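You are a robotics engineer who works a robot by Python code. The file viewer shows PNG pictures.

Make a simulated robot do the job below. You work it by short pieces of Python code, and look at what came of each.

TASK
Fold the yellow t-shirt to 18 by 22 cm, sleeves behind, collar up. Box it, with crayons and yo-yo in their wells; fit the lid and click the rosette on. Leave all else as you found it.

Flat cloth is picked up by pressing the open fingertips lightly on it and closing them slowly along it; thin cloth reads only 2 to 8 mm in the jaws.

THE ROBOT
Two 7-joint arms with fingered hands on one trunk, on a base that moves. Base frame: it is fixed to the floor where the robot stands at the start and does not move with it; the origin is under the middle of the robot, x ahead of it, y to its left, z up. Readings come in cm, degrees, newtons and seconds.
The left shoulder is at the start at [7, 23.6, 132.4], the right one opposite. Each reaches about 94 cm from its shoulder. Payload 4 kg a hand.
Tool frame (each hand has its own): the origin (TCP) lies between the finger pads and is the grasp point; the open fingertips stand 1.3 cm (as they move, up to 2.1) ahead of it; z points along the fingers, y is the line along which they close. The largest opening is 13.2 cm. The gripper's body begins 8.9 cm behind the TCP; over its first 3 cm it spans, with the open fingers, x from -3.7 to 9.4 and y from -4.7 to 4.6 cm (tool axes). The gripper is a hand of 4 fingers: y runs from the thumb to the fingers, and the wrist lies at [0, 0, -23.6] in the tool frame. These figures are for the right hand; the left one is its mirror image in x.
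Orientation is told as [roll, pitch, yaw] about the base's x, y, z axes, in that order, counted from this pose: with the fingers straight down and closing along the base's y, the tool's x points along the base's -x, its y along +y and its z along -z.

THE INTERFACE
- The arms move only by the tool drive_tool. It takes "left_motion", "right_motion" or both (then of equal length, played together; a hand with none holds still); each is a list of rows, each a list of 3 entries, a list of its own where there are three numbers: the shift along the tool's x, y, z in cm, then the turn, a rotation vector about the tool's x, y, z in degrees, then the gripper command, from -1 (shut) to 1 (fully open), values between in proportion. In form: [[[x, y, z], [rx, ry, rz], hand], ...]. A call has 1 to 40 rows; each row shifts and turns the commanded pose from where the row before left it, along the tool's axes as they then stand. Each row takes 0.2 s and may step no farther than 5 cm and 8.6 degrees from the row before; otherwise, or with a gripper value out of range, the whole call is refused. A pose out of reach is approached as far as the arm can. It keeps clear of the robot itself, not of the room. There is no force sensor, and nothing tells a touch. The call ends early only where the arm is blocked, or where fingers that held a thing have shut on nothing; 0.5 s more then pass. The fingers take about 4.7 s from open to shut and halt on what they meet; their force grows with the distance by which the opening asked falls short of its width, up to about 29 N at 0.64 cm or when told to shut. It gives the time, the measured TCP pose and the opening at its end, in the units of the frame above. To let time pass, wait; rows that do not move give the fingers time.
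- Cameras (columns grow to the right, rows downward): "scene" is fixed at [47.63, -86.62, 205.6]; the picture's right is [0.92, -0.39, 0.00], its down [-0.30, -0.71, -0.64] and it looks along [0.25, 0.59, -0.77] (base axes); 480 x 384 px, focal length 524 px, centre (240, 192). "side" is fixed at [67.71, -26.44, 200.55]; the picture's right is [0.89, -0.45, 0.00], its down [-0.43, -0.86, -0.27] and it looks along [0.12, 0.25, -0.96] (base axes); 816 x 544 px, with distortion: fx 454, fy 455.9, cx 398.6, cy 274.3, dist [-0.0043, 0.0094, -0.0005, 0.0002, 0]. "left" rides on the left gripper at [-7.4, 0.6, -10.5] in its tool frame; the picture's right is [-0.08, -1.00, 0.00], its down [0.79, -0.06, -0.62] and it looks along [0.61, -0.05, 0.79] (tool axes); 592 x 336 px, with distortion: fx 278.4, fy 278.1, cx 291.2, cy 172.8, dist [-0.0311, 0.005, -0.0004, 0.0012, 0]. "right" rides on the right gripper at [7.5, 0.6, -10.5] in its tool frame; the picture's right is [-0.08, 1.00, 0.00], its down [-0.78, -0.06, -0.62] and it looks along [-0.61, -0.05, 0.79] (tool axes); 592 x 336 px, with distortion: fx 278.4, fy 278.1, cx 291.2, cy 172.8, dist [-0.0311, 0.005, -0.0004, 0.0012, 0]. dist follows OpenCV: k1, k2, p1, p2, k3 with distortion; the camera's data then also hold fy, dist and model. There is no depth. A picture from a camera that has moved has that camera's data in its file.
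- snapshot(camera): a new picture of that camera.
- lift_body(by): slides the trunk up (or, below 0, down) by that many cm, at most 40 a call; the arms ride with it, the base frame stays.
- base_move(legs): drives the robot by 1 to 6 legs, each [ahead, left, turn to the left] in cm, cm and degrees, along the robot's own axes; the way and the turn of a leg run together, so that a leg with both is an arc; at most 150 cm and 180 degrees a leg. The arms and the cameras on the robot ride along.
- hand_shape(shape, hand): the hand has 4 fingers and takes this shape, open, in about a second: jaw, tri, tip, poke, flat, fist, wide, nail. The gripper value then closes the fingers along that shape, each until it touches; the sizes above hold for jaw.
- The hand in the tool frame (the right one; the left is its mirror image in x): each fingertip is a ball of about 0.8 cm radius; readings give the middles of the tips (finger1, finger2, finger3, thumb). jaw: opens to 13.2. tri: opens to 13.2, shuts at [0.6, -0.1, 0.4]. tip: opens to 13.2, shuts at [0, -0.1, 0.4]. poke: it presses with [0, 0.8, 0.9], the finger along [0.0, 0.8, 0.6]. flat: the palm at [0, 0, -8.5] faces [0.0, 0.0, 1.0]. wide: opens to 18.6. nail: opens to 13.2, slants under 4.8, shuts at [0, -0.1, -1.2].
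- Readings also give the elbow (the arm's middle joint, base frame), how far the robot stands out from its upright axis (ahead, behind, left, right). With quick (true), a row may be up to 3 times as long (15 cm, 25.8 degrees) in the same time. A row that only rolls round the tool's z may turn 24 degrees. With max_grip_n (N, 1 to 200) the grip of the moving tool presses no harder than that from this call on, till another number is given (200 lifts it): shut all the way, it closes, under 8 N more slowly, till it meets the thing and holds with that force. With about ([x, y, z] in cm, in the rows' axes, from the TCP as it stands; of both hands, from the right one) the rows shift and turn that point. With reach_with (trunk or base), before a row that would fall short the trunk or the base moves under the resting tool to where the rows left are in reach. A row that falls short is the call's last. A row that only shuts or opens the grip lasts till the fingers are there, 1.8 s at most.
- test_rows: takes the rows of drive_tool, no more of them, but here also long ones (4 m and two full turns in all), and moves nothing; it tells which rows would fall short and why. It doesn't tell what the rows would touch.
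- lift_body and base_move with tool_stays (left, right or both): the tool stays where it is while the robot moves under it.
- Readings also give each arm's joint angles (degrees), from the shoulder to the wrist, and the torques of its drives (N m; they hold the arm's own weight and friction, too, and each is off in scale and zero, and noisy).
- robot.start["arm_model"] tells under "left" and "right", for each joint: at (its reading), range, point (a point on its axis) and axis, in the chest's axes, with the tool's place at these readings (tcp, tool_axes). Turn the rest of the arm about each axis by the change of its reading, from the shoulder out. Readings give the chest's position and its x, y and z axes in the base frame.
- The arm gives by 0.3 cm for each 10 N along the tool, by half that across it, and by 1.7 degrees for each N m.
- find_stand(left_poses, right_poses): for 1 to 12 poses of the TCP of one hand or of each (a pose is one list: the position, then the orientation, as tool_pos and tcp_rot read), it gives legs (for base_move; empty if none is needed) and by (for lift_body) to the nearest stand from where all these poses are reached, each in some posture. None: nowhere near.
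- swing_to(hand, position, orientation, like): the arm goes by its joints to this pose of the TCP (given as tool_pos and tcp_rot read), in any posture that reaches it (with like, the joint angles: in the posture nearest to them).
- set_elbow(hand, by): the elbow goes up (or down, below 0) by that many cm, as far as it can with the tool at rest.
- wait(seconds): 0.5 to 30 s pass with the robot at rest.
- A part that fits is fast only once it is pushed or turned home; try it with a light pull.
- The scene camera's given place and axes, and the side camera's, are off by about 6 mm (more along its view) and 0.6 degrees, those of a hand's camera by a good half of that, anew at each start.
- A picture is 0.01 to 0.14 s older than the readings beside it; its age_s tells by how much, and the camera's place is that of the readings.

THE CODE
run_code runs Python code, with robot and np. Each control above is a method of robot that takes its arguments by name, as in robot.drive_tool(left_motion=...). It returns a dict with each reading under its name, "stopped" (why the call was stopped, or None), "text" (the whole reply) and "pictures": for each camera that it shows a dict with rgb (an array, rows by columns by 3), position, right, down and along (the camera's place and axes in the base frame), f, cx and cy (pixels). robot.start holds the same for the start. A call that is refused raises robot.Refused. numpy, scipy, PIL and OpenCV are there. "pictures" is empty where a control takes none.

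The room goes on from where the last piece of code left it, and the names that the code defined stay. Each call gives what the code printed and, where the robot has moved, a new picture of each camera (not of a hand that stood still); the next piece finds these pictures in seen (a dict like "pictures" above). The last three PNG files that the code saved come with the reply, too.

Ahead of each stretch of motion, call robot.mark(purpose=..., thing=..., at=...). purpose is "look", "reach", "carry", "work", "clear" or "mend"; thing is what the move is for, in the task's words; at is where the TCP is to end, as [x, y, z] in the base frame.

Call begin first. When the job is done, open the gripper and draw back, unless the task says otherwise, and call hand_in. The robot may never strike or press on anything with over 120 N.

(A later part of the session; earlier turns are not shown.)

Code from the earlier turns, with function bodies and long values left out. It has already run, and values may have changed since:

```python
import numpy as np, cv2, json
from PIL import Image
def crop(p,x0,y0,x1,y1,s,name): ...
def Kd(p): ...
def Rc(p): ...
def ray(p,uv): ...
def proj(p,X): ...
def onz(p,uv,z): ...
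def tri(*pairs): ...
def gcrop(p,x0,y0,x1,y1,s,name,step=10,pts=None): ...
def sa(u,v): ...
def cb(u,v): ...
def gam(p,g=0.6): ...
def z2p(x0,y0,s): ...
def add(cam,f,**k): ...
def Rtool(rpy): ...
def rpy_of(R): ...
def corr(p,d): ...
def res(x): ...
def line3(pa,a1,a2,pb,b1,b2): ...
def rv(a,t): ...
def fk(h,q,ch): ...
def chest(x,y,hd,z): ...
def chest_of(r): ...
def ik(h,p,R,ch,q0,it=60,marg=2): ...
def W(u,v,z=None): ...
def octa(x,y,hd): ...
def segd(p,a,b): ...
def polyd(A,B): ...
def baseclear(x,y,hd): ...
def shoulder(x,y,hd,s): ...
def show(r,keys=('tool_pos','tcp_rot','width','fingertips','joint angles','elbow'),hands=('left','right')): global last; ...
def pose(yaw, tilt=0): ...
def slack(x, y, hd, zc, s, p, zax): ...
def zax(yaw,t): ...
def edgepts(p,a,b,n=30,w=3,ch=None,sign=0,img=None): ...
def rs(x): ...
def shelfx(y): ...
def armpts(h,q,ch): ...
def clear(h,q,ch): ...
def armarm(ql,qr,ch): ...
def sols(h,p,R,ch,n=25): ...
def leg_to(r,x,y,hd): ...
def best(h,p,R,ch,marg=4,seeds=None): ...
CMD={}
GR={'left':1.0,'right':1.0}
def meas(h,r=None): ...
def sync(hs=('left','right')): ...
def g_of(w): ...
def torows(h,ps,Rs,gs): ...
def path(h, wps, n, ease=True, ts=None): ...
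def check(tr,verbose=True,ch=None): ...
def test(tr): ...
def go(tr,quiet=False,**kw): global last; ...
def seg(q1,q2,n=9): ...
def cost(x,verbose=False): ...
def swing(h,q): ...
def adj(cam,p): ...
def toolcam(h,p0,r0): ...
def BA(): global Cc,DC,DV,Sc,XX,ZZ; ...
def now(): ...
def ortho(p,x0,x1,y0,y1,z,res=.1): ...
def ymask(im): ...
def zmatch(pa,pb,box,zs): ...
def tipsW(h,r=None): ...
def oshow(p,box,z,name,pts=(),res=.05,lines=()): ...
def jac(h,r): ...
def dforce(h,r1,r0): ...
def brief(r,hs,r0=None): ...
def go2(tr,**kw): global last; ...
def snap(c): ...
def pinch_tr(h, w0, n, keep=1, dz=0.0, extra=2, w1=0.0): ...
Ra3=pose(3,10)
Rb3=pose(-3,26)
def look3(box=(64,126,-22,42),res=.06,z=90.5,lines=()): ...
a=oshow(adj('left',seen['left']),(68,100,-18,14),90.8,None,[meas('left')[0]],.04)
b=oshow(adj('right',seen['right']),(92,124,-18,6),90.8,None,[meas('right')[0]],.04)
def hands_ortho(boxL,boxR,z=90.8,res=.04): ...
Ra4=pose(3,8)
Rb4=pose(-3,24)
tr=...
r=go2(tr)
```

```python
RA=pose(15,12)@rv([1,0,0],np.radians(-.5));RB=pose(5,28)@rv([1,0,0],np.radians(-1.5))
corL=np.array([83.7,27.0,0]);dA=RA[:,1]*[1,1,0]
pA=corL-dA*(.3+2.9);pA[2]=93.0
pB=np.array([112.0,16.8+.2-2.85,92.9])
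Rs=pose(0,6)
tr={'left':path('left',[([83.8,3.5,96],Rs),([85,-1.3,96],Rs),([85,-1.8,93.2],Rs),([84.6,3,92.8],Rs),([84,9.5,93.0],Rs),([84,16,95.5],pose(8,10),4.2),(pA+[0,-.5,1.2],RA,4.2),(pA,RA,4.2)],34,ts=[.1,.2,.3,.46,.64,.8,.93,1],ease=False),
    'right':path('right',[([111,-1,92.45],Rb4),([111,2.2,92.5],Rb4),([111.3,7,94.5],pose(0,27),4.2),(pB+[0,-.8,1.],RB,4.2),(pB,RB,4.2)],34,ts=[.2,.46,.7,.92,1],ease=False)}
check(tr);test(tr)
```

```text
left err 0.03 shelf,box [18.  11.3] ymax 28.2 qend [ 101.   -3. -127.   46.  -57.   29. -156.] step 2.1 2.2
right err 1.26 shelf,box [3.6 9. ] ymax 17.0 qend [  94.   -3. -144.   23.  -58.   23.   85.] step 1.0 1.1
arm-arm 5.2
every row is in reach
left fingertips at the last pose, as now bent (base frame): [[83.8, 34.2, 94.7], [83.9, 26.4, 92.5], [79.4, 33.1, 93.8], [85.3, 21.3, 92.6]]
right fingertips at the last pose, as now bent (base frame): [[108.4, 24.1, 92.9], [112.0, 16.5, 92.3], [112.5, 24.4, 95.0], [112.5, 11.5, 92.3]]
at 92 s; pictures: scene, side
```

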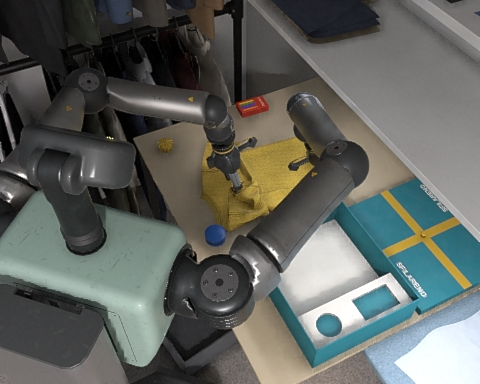

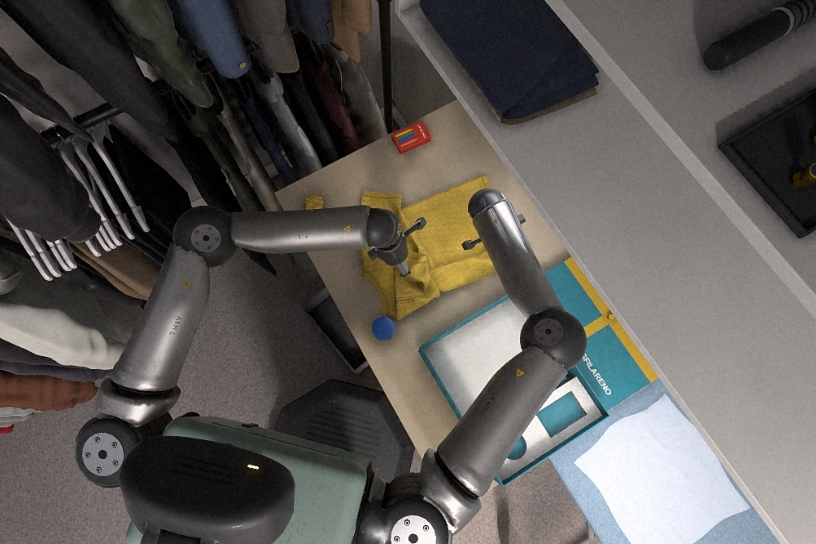

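```python
RB=pose(5,26.5)@rv([1,0,0],np.radians(-1.5));pB=np.array([111.3,16.8+.2-2.85,92.9])
tr={'left':path('left',[([82.9,6.3,95.8],Rs),([84,2.5,96.8],Rs),([85,-1.5,95.8],Rs),([85,-1.8,93.2],Rs),([84.6,3,92.8],Rs),([84,9.5,93.0],Rs),([84,16,95.5],pose(8,10),4.2),(pA+[0,-.5,1.2],RA,4.2),(pA,RA,4.2)],36,ts=[.08,.16,.24,.32,.47,.65,.8,.93,1],ease=False),
    'right':path('right',[([111,-1,92.45],Rb4),([111,2.2,92.5],Rb4),([111.1,7,94.5],pose(0,26),4.2),(pB+[0,-.8,1.],RB,4.2),(pB,RB,4.2)],36,ts=[.2,.46,.7,.92,1],ease=False)}
robot.mark(purpose='work',thing='yellow t-shirt',at=[float(a) for a in pA])
r=go2(tr);brief(r,['left','right']);show(r,keys=('tool_pos','tcp_rot','joint angles','elbow'));now()
a=oshow(adj('left',snap('left')),(72,96,10,36),90.6,None,tipsW('left'),.035)
b=oshow(adj('right',snap('right')),(100,124,2,24),90.6,None,tipsW('right'),.035)
Image.fromarray(np.hstack([a,b])).save('c.png')
oshow(adj('side',snap('side')),(66,120,-20,32),90.5,'a.png',[],.05);oshow(adj('scene',snap('scene')),(66,120,-20,32),90.5,'b.png',[],.05);
```

```text
left cmdz 93.00 d [0.07 0.04 0.01] w 4.07 f2 [-0.02  2.87  0.56] th [-0.05 -2.97  0.36] tipz [92.49 92.64] F 
right cmdz 92.90 d [ 0.08 -0.08 -0.19] w 4.03 f2 [-0.01  2.81  0.54] th [ 0.02 -3.03  0.36] tipz [92.28 92.33] F 
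t 102.3 stopped None base [39.21, -32.63, 49.8] chest [39.67, -32.39, 123.81]
left tool_pos=[84.6, 23.95, 93.01] tcp_rot=[0.5, -11.9, 15.0] joint angles=[102.2, -1.9, -125.9, 48.2, -56.9, 28.0, -155.7] elbow=[50.99, 11.4, 129.4]
right tool_pos=[111.38, 14.07, 92.71] tcp_rot=[1.1, -26.7, 4.9] joint angles=[74.9, 5.4, -34.6, 24.2, -47.7, -71.5, 13.4] elbow=[84.99, -17.81, 117.28]
{'left': [20.2, 35.5, 28.0], 'right': [8.4, 12.2, 17.7]} arm-arm 12.4
at 102 s; pictures: scene, right, left, side, c.png, a.png, b.png
```

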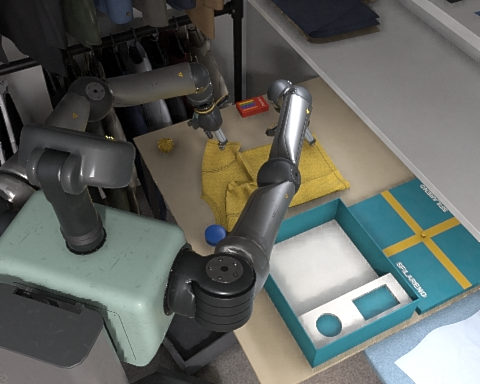

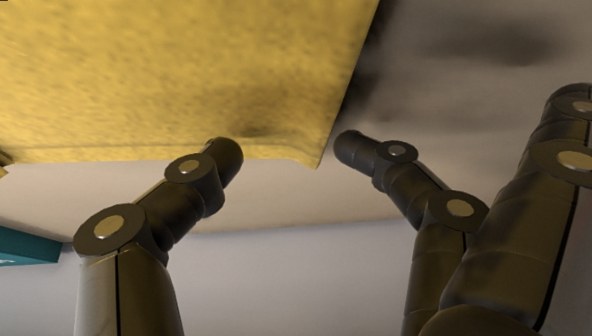

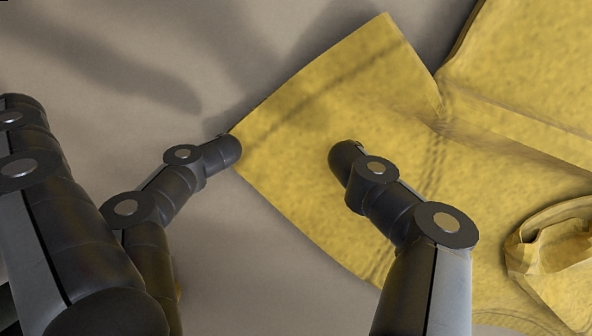

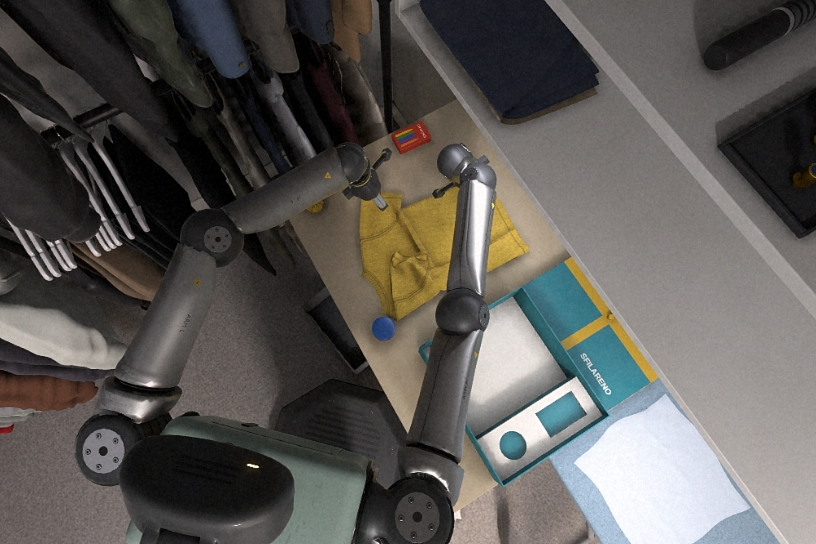

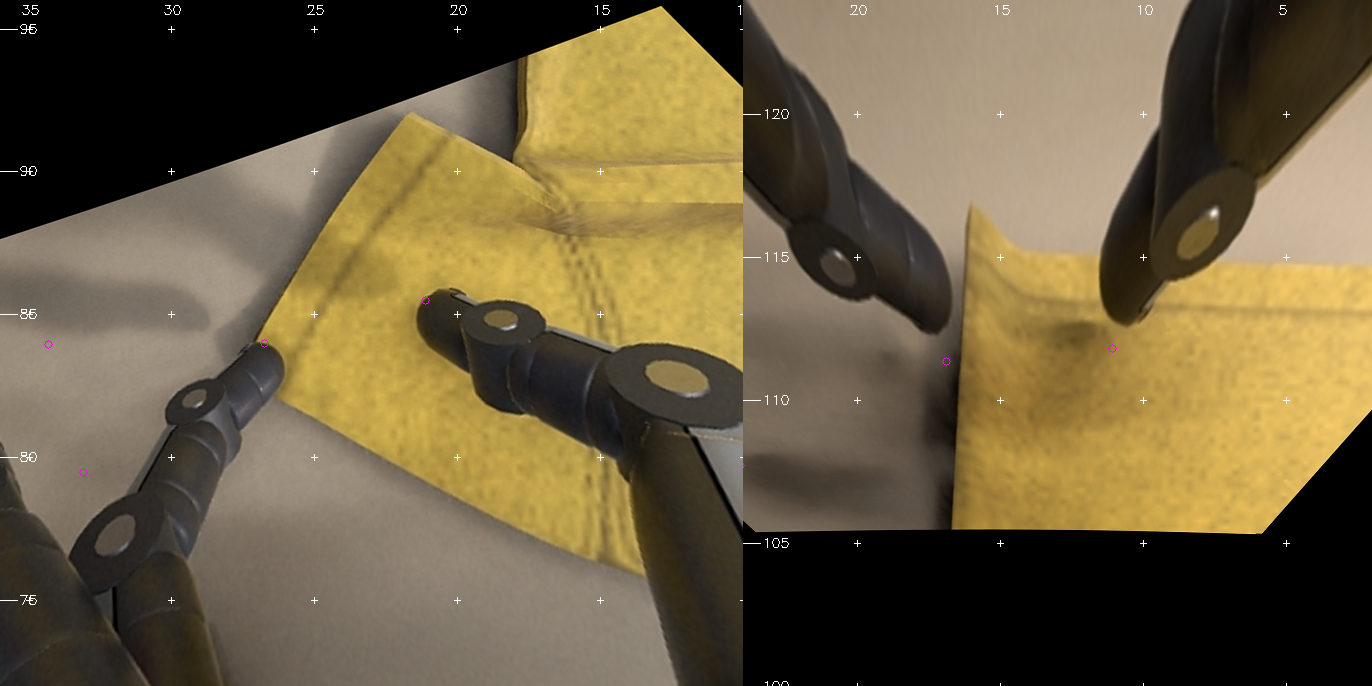

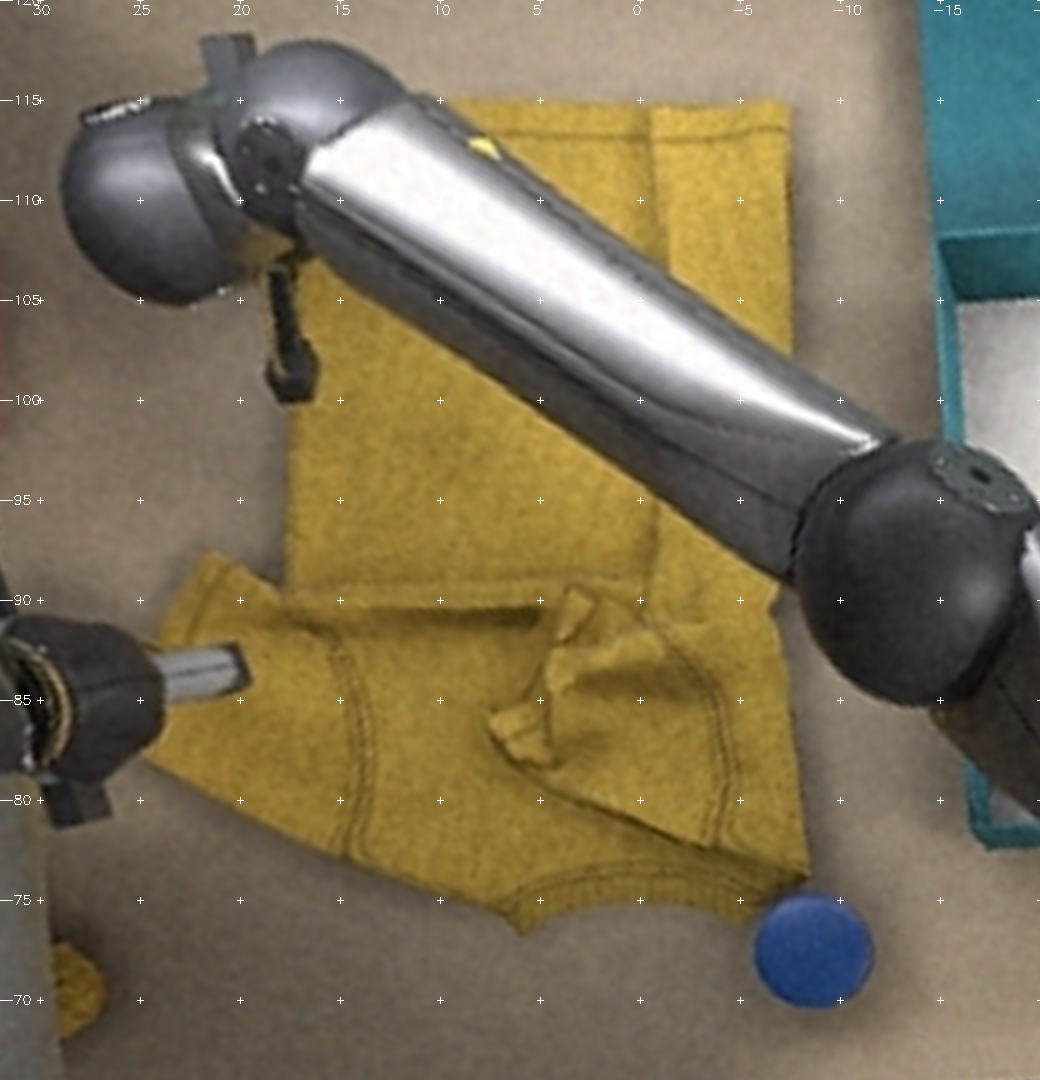

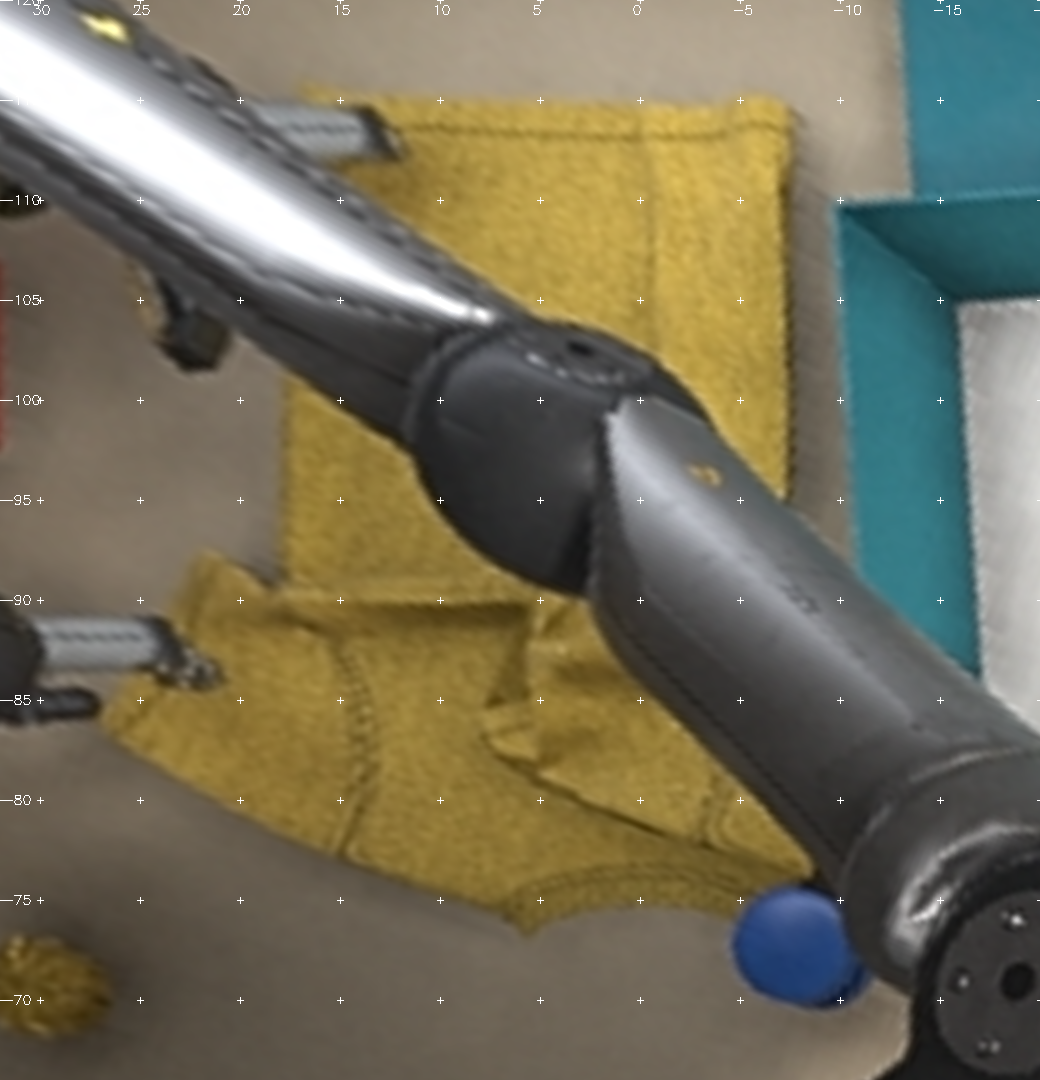

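```python
RA=RA@rv([1,0,0],np.radians(1.5));print((RA@np.array(last['left_fingertips'])[[1,3]].T)[2])
pA=pA+[-.2,0,0];pA[2]=91.5;pB=np.array([111.3,14.95,91.6])
robot.mark(purpose='reach',thing='yellow t-shirt',at=[float(a) for a in pA])
r0=last
r=go2({'left':path('left',[(pA+[0,0,.8],RA),(pA,RA)],5),'right':path('right',[(pB+[0,.1,1.1],RB,3.4),(pB,RB,3.4)],5,ts=[.45,1])});brief(r,['left','right'],r0)
```

```text
[-0.59 -0.29]
left cmdz 91.50 d [0.02 0.12 0.2 ] w 4.14 f2 [0.01 2.89 0.54] th [-0.05 -2.97  0.36] tipz [91.14 91.39] F [-1.  1.  4.]
right cmdz 91.60 d [ 0.06 -0.01  0.01] w 3.37 f2 [-0.1   2.46  0.51] th [ 0.02 -2.6   0.32] tipz [91.24 91.27] F [1. 1. 3.]
at 104 s; pictures: scene, right, left, side
```

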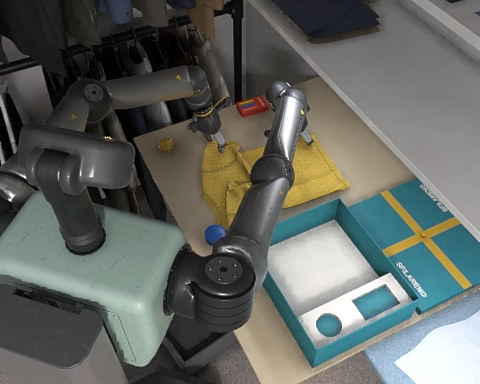

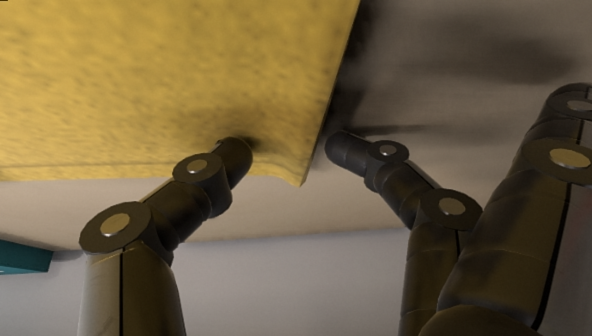

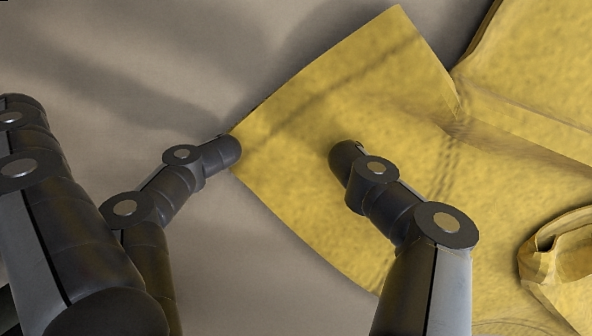

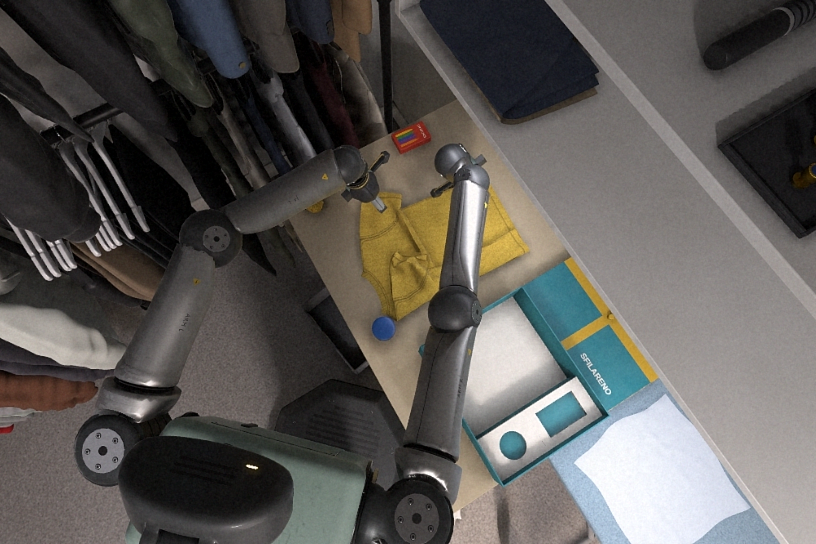

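```python
RA=RA@rv([1,0,0],np.radians(-2.2));pA[2]=91.45
robot.mark(purpose='work',thing='yellow t-shirt',at=[float(a) for a in pA])
pre=path('left',[(pA,RA)],1);old=CMD['left'];CMD['left']=(pA.copy(),RA)
a=pinch_tr('left',4.2,10,-.55,extra=2);CMD['left']=old
trL=(np.vstack([pre[0],a[0]]),pre[1]+a[1],np.r_[pre[2],a[2]])
trR=pinch_tr('right',3.4,10,-.6,extra=3)
r=go2({'left':trL,'right':trR});brief(r,['left','right'],r0)
```

```text
left cmdz 91.45 d [-0.01  0.04  0.11] w 0.85 f2 [0.01 0.73 0.27] th [ 0.02 -1.06  0.18] tipz [91.3  91.37] F [1. 1. 2.]
right cmdz 91.60 d [ 0.06 -0.   -0.04] w 0.52 f2 [-0.04  0.22  0.08] th [-0.08 -0.82  0.08] tipz [91.51 91.51] F [2. 3. 2.]
at 107 s; pictures: scene, right, left, side
```

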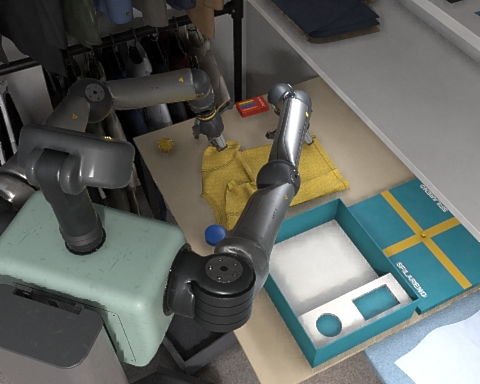

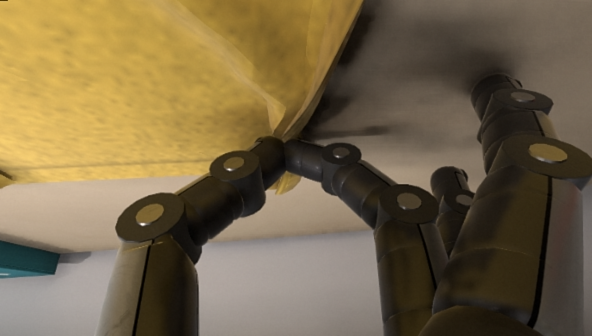

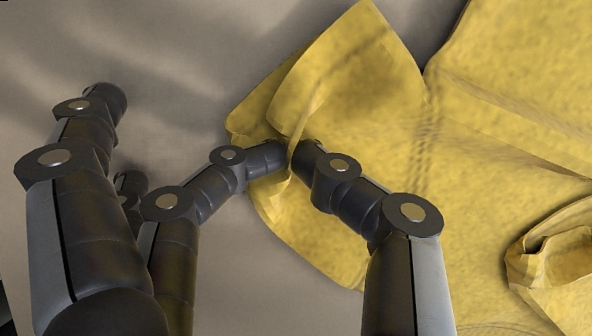

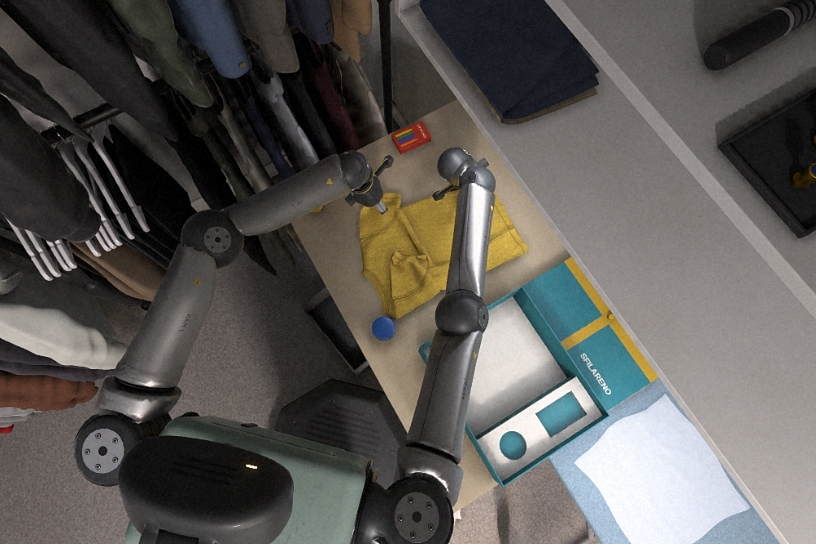

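```python
gcrop(seen['left'],170,40,430,280,4,'a.png');gcrop(seen['right'],170,40,430,240,4,'b.png')
pa,Ra=CMD['left'];pb,Rb=CMD['right'];print(pa,pb)
Ra2=pose(5,11);Ra3=pose(-8,9);Rb2=pose(2,26);Rb3=pose(0,25)
trF={'left':path('left',[(pa+[0,-.3,2.2],Ra),([84.5,19.5,99],Ra),([84.2,14.5,102],Ra2),([84,9,102.5],Ra2),([83.8,3,100.8],Ra3),([83.6,-1.5,97],Ra3),([83.5,-3,95],Ra3)],28,ts=[.1,.28,.44,.6,.76,.92,1]),
    'right':path('right',[(pb+[0,-.1,1.2],Rb),([111.3,13.2,94.0],Rb),([111.3,11.8,94.7],Rb2),([111.2,10.3,94.8],Rb2),([111.2,8.8,94.4],Rb3),([111.1,7.5,93.6],Rb3),([111.1,7,93.2],Rb3)],28,ts=[.1,.28,.44,.6,.76,.92,1])}
print(np.linalg.norm(trF['left'][0]-trF['right'][0],axis=1));check(trF);test(trF)
```

```text
[84.61 22.9  91.45] [111.39  14.05  91.6 ]
[28.2  28.19 28.17 28.16 28.12 28.06 28.01 27.98 27.98 28.02 28.09 28.17 28.2  28.2  28.22 28.27 28.37 28.47 28.59 28.72 28.83 28.91 28.98 29.07
 29.17 29.26 29.34 29.41]
left err 0.03 shelf,box [17.3 11.3] ymax 27.1 qend [ 109.   -8. -112.   81.  -60.   18. -145.] step 1.7 4.8
right err 0.03 shelf,box [6.6 8.8] ymax 18.0 qend [ 68.  11. -23.  38. -71. -83.  34.] step 0.5 1.5
arm-arm 5.0
every row is in reach
left fingertips at the last pose, as now bent (base frame): [[86.9, 4.2, 95.1], [83.6, -2.5, 94.7], [82.4, 5.1, 94.4], [83.4, -4.2, 94.8]]
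right fingertips at the last pose, as now bent (base frame): [[109.1, 15.2, 91.9], [111.2, 7.4, 92.9], [113.4, 14.7, 93.6], [111.2, 6.2, 92.9]]
at 107 s; pictures: scene, side, a.png, b.png
```

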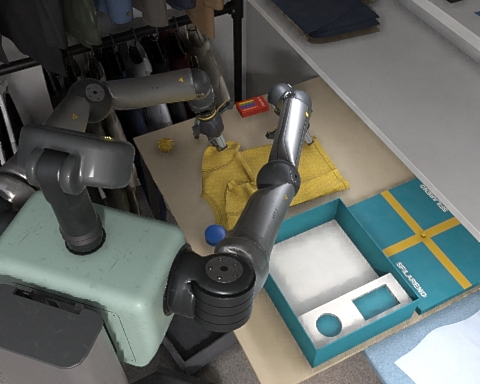

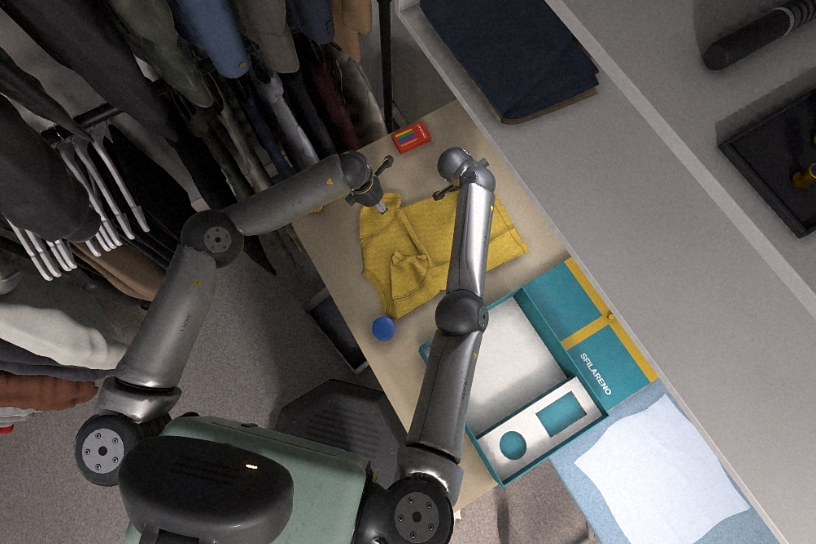

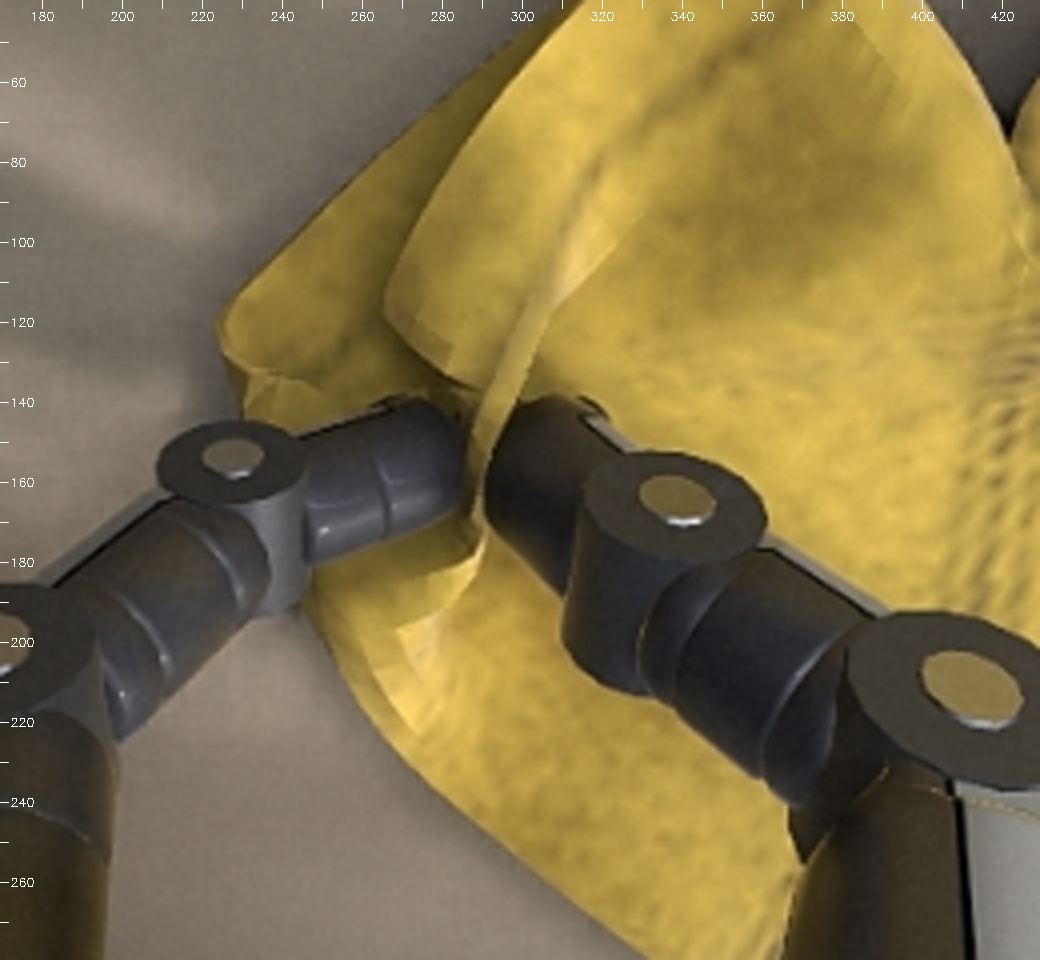

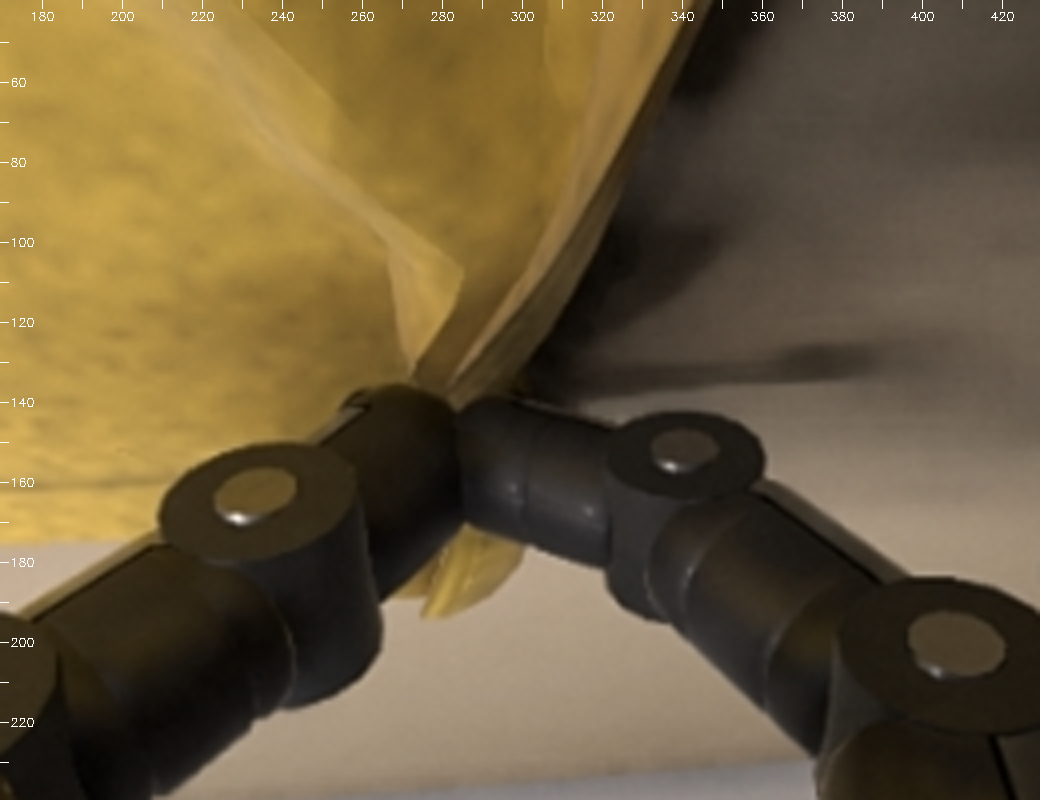

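```python
ch=chest_of(last)
ql=ik('left',trF['left'][0][-1],trF['left'][1][-1],ch,[109,-8,-112,81,-60,18,-145])[0]
for seed in([68,11,-23,38,-71,-83,34],[80,18,-70,42,-70,-45,50],[95,15,-120,42,-65,0,85]):
    qr=ik('right',trF['right'][0][-1],trF['right'][1][-1],ch,seed)[0]
    a=armpts('left',ql,ch);b=armpts('right',qr,ch);d=np.linalg.norm(a[:,None,:3]-b[None,:,:3],axis=2)-a[:,None,3]-b[None,:,3]
    i,j=np.unravel_index(d.argmin(),d.shape);print(qr.round(0),fk('right',qr,ch)[2][3],d.min(),i,j,a[i],b[j],clear('right',qr,ch))
```

```text
[ 68.  11. -23.  38. -71. -83.  34.] [ 87.29 -21.4  113.78] 6.078405739812656 28 10 [ 89.29  -3.21 106.55   2.5 ] [ 95.97 -10.44 115.53   4.75] (np.float64(8.1), np.float64(8.8), np.float64(11.7))
[ 83.  13. -65.  29. -80. -46.  56.] [ 87.67 -19.78 120.69] 7.111557814690821 20 9 [ 79.84  -2.5  118.34   4.2 ] [ 92.78 -11.9  120.98   4.9 ] (np.float64(3.8), np.float64(15.7), np.float64(11.7))
[  97.   10. -122.   38.  -71.    3.   81.] [ 86.62 -18.57 126.33] 4.680197085989423 17 9 [ 78.46  -3.28 121.93   4.25] [ 90.2  -10.03 124.73   4.9 ] (np.float64(5.0), np.float64(18.3), np.float64(11.7))
at 107 s; pictures: none, as the robot has not moved
```

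```python
trF={'left':path('left',[(pa+[0,-.4,2.2],Ra),([84.5,19.5,98.5],Ra),([84.2,14.5,101.6],Ra2),([84,9,102],Ra2),([83.8,3,100.2],Ra3),([83.7,-1,97],Ra3),([83.6,-2.3,95],Ra3)],22,ts=[.1,.28,.44,.6,.76,.92,1]),
    'right':path('right',[(pb+[0,-.2,1.0],Rb),([111.2,13.0,93.7],Rb),([111.1,11.7,94.3],Rb2),([111.1,10.2,94.4],Rb2),([111.0,8.7,94.0],Rb3),([111.0,7.5,93.3],Rb3),([111.0,7,93.0],Rb3)],22,ts=[.1,.28,.44,.6,.76,.92,1])}
robot.mark(purpose='work',thing='yellow t-shirt',at=[83.6,-2.3,95])
r=go2(trF);brief(r,['left','right']);show(r,keys=('tool_pos','joint angles','elbow'))
```

```text
STOPPED stopped in row 17 (right hand): the held thing left the tool; the commanded pose is now the measured one
{'stopped in row 17 (right hand)': 'the held thing left the tool; the commanded pose is now the measured one'}
left cmdz 95.00 d [0.23 4.72 4.91] w 0.7 f2 [-0.01  0.58  0.23] th [ 0.02 -1.06  0.18] tipz [99.68 99.73] F 
right cmdz 93.00 d [0.05 1.44 0.71] w 0.0 f2 [-0.01  0.46  0.48] th [ 0.02 -0.8   0.34] tipz [93.28 93.4 ] F 
t 111.1 stopped stopped in row 17 (right hand): the held thing left the tool; the commanded pose is now the measured one base [39.21, -32.63, 49.8] chest [39.66, -32.46, 123.81]
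left tool_pos=[83.83, 2.42, 99.91] joint angles=[114.5, -4.1, -112.9, 78.5, -61.6, 24.6, -150.7] elbow=[50.59, 8.49, 137.01]
right tool_pos=[111.05, 8.44, 93.71] joint angles=[69.4, 9.8, -23.4, 36.8, -68.2, -84.5, 31.5] elbow=[86.82, -20.59, 114.39]
at 111 s; pictures: scene, right, left, side
```

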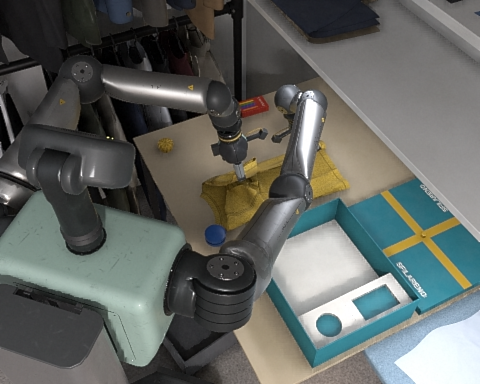

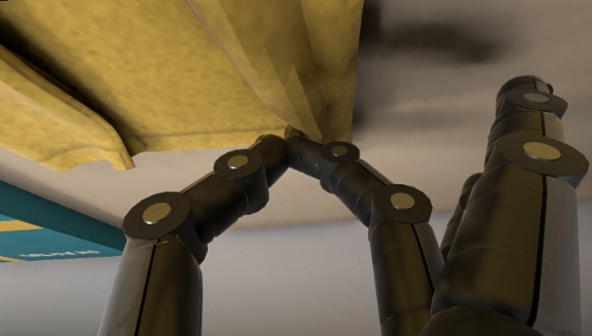

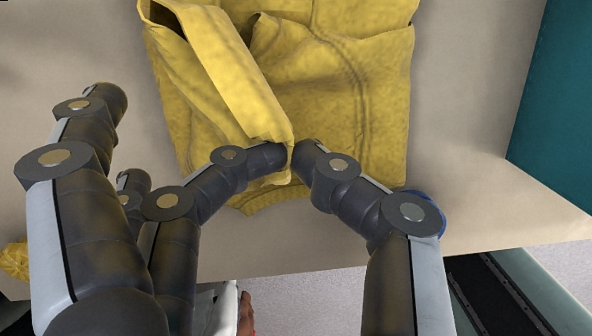

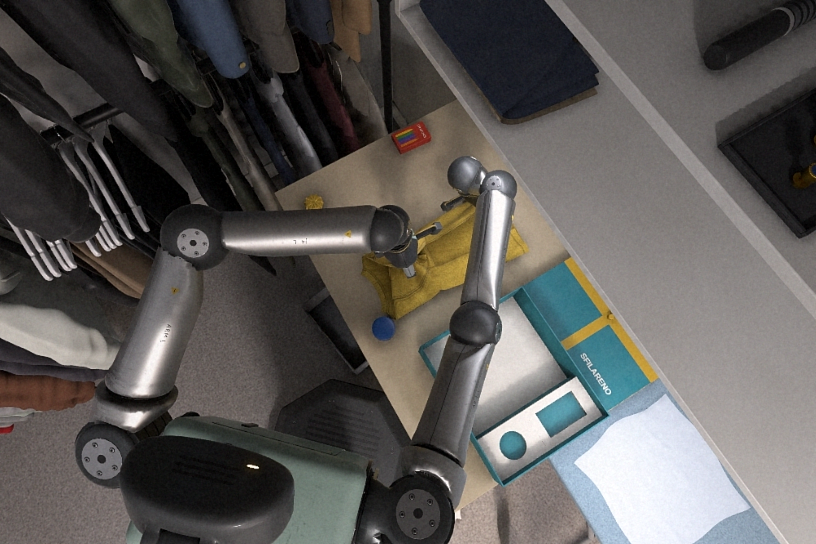

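```python
sync()
oshow(adj('side',seen['side']),(66,120,-20,32),90.5,'a.png',[meas('left')[0],meas('right')[0]],.05)
gcrop(seen['right'],60,0,460,240,3,'b.png',step=20)
a=oshow(adj('left',seen['left']),(68,100,-14,18),90.8,None,[meas('left')[0]],.04)
b=oshow(adj('right',seen['right']),(92,124,-10,18),90.8,None,[meas('right')[0]],.04)
Image.fromarray(np.hstack([a,b])).save('c.png')
```

```text
at 111 s; pictures: a.png, b.png, c.png
```

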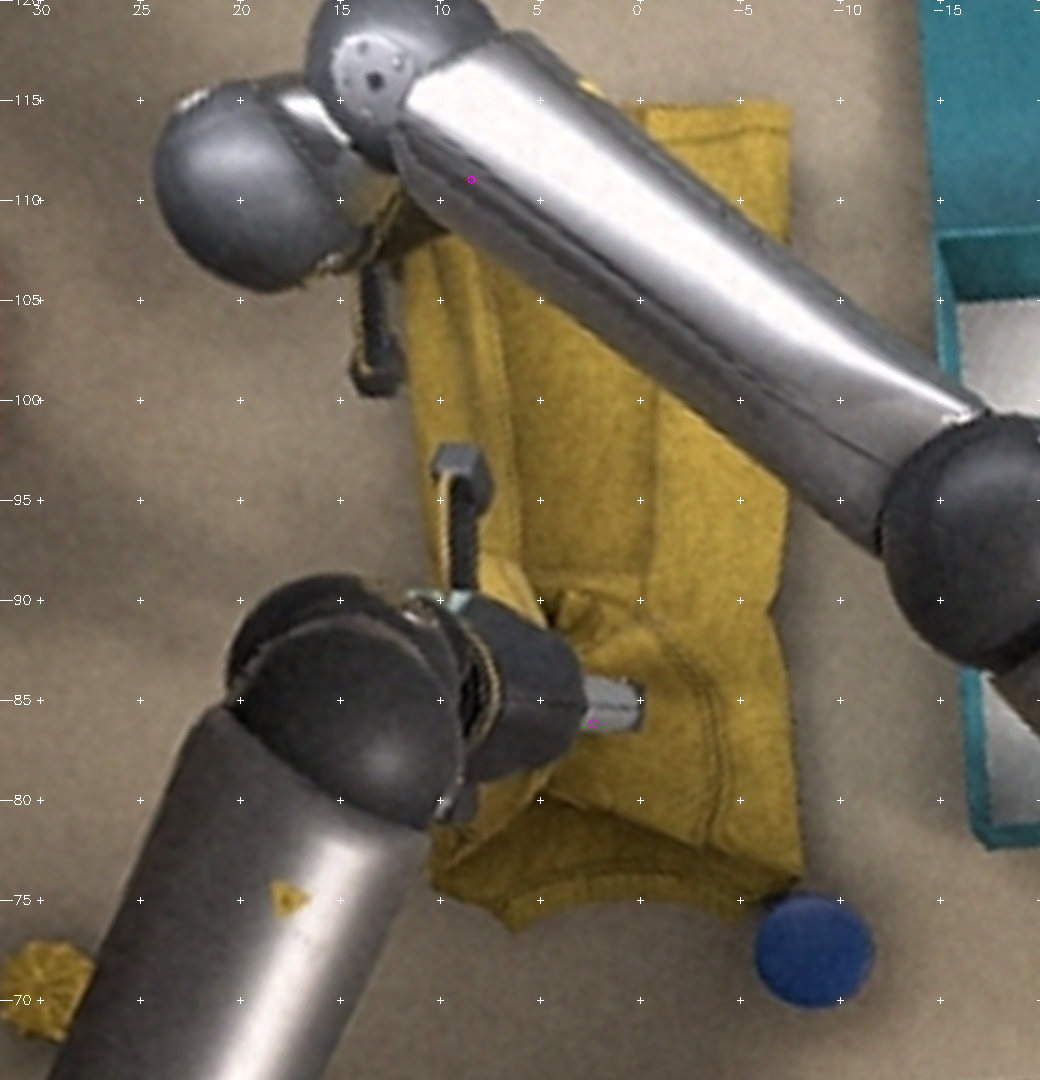

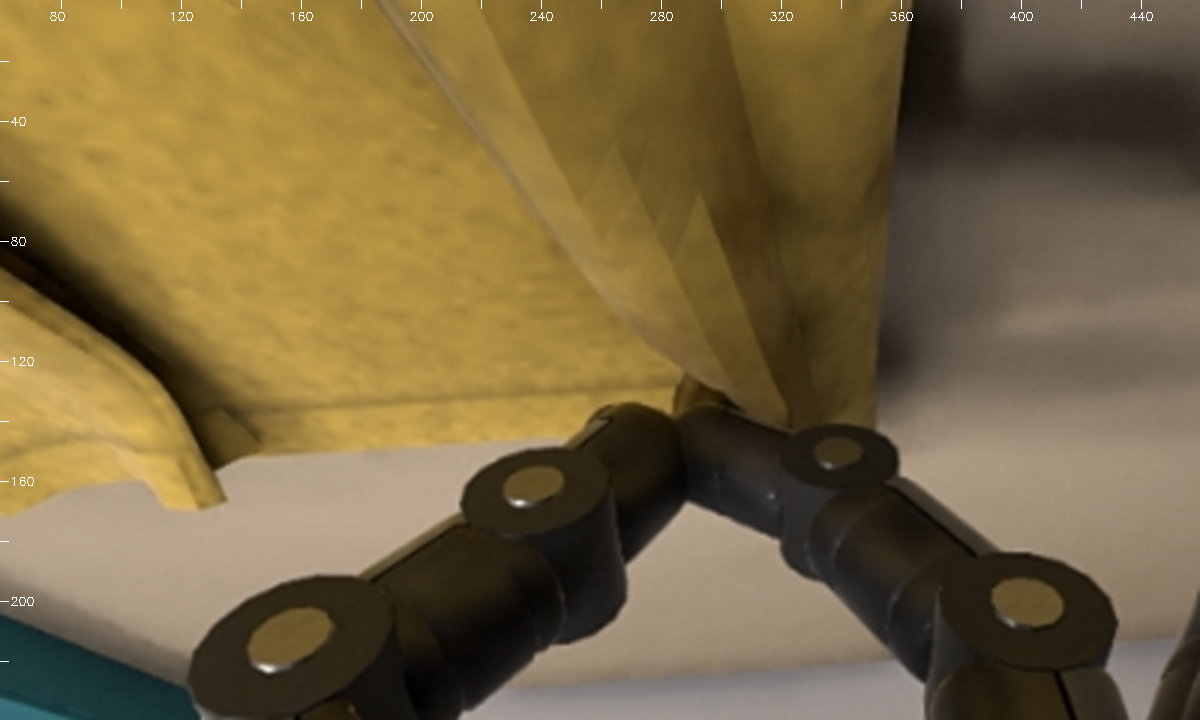

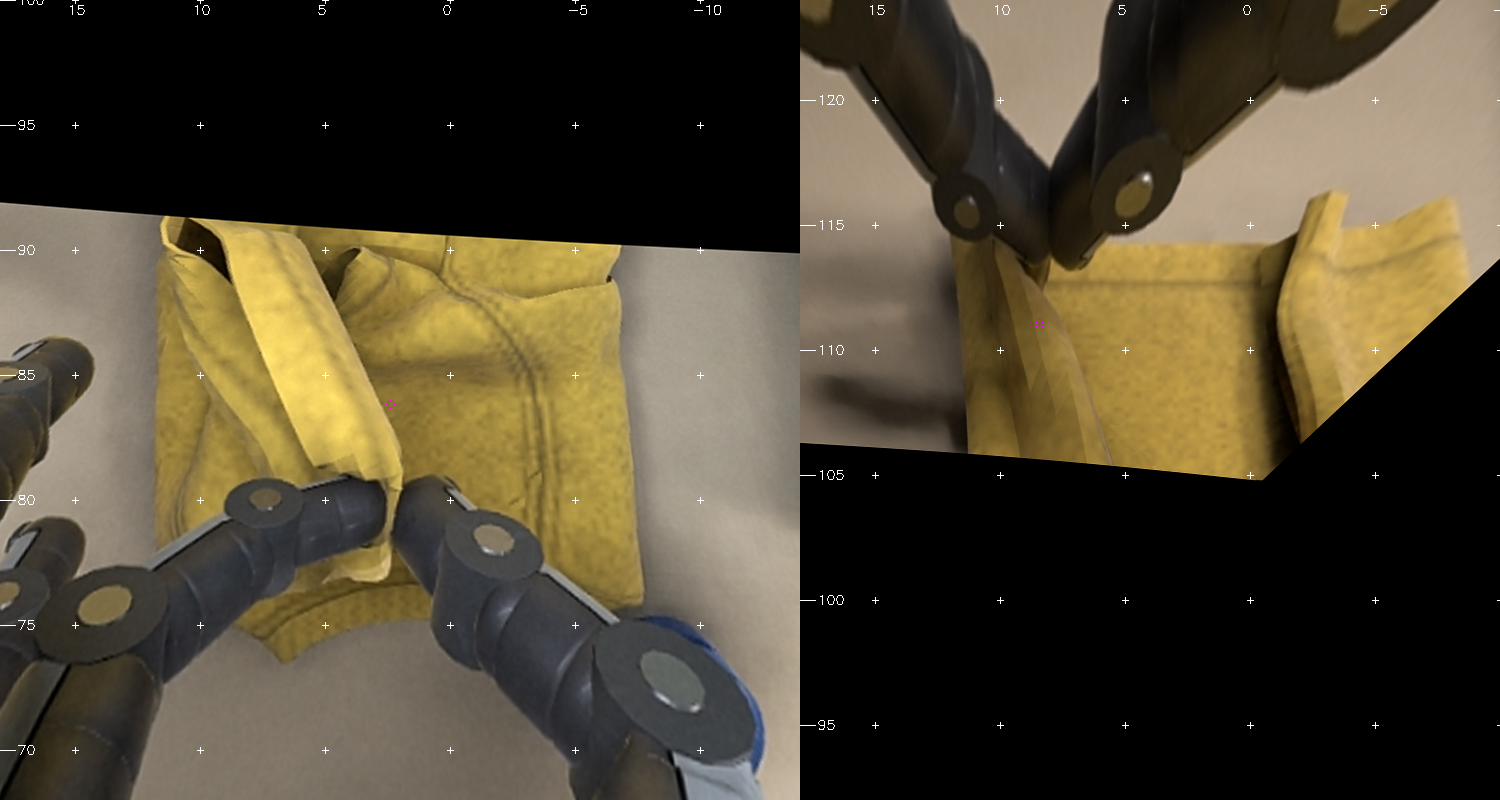

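```python
GR['left']=-1.;GR['right']=-1.
Rb5=pose(2,19)
tr={'left':path('left',[([83.7,-1,97.3],Ra3),([83.6,-2.8,94.7],Ra3),([83.6,-2.9,94.5],Ra3)],14,ts=[.25,.55,1]),
    'right':path('right',[([111.2,9.6,94.2],Rb5,.4),([111.3,10.9,93.6],Rb5),([111.3,10.9,92.15],Rb5),([111.3,7.9,92.1],Rb5)],14,ts=[.15,.3,.55,1],ease=False)}
robot.mark(purpose='work',thing='yellow t-shirt',at=[83.6,-2.9,94.5])
r=go2(tr);brief(r,['left','right']);show(r,keys=('tool_pos','joint angles','elbow'))
```

```text
left cmdz 94.50 d [0.02 0.04 0.02] w 0.7 f2 [-0.01  0.58  0.23] th [ 0.02 -1.06  0.18] tipz [94.29 94.34] F 
right cmdz 92.10 d [0.01 0.09 0.11] w 0.3 f2 [0.07 1.04 0.45] th [ 0.   -1.29  0.39] tipz [91.76 91.84] F 
t 115.5 stopped None base [39.21, -32.63, 49.8] chest [39.66, -32.48, 123.81]
left tool_pos=[83.62, -2.86, 94.52] joint angles=[109.6, -7.8, -112.6, 82.2, -59.5, 17.4, -143.9] elbow=[52.69, 7.61, 134.1]
right tool_pos=[111.31, 7.99, 92.21] joint angles=[71.7, 10.0, -21.4, 29.4, -66.0, -80.0, 24.7] elbow=[87.2, -20.5, 115.8]
at 116 s; pictures: scene, right, left, side
```

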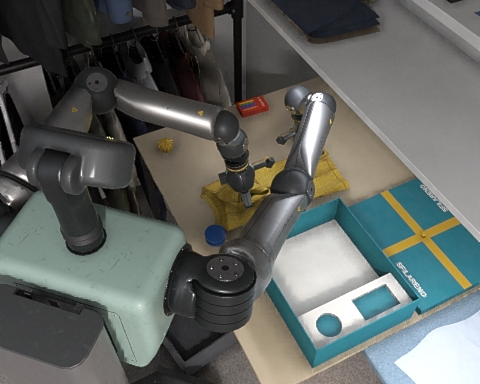

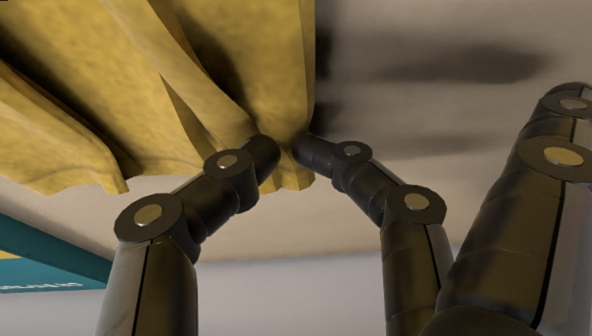

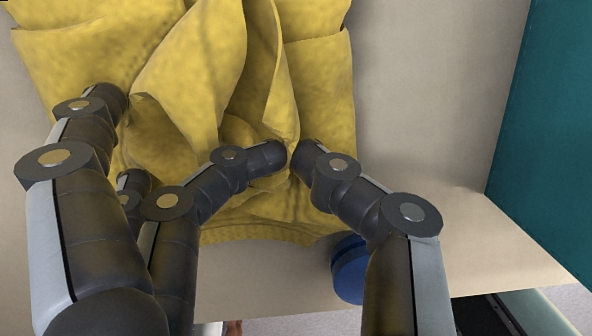

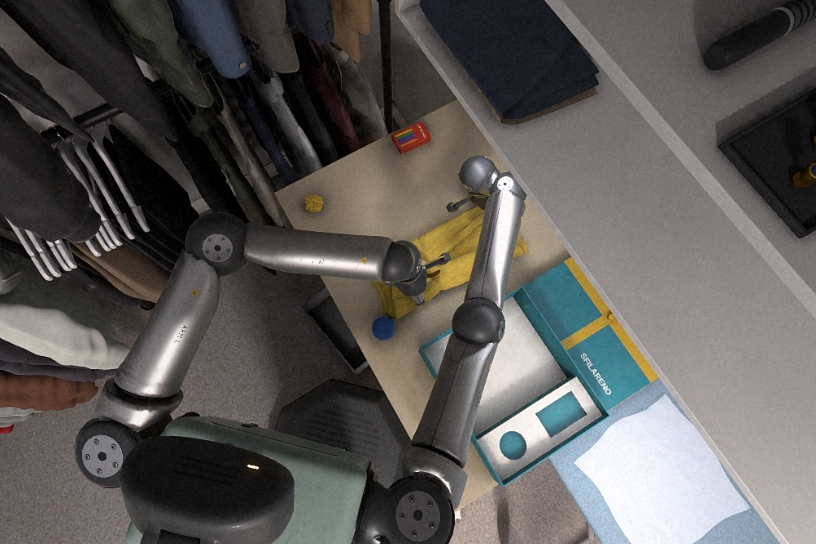

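```python
oshow(adj('side',seen['side']),(66,120,-20,32),90.5,'a.png',[meas('left')[0],meas('right')[0]],.05)
a=oshow(adj('left',seen['left']),(68,100,-14,18),90.8,None,[meas('left')[0]],.04)
b=oshow(adj('right',seen['right']),(92,124,-10,18),90.8,None,[meas('right')[0]],.04)
Image.fromarray(np.hstack([a,b])).save('c.png')
```

```text
at 116 s; pictures: a.png, c.png
```

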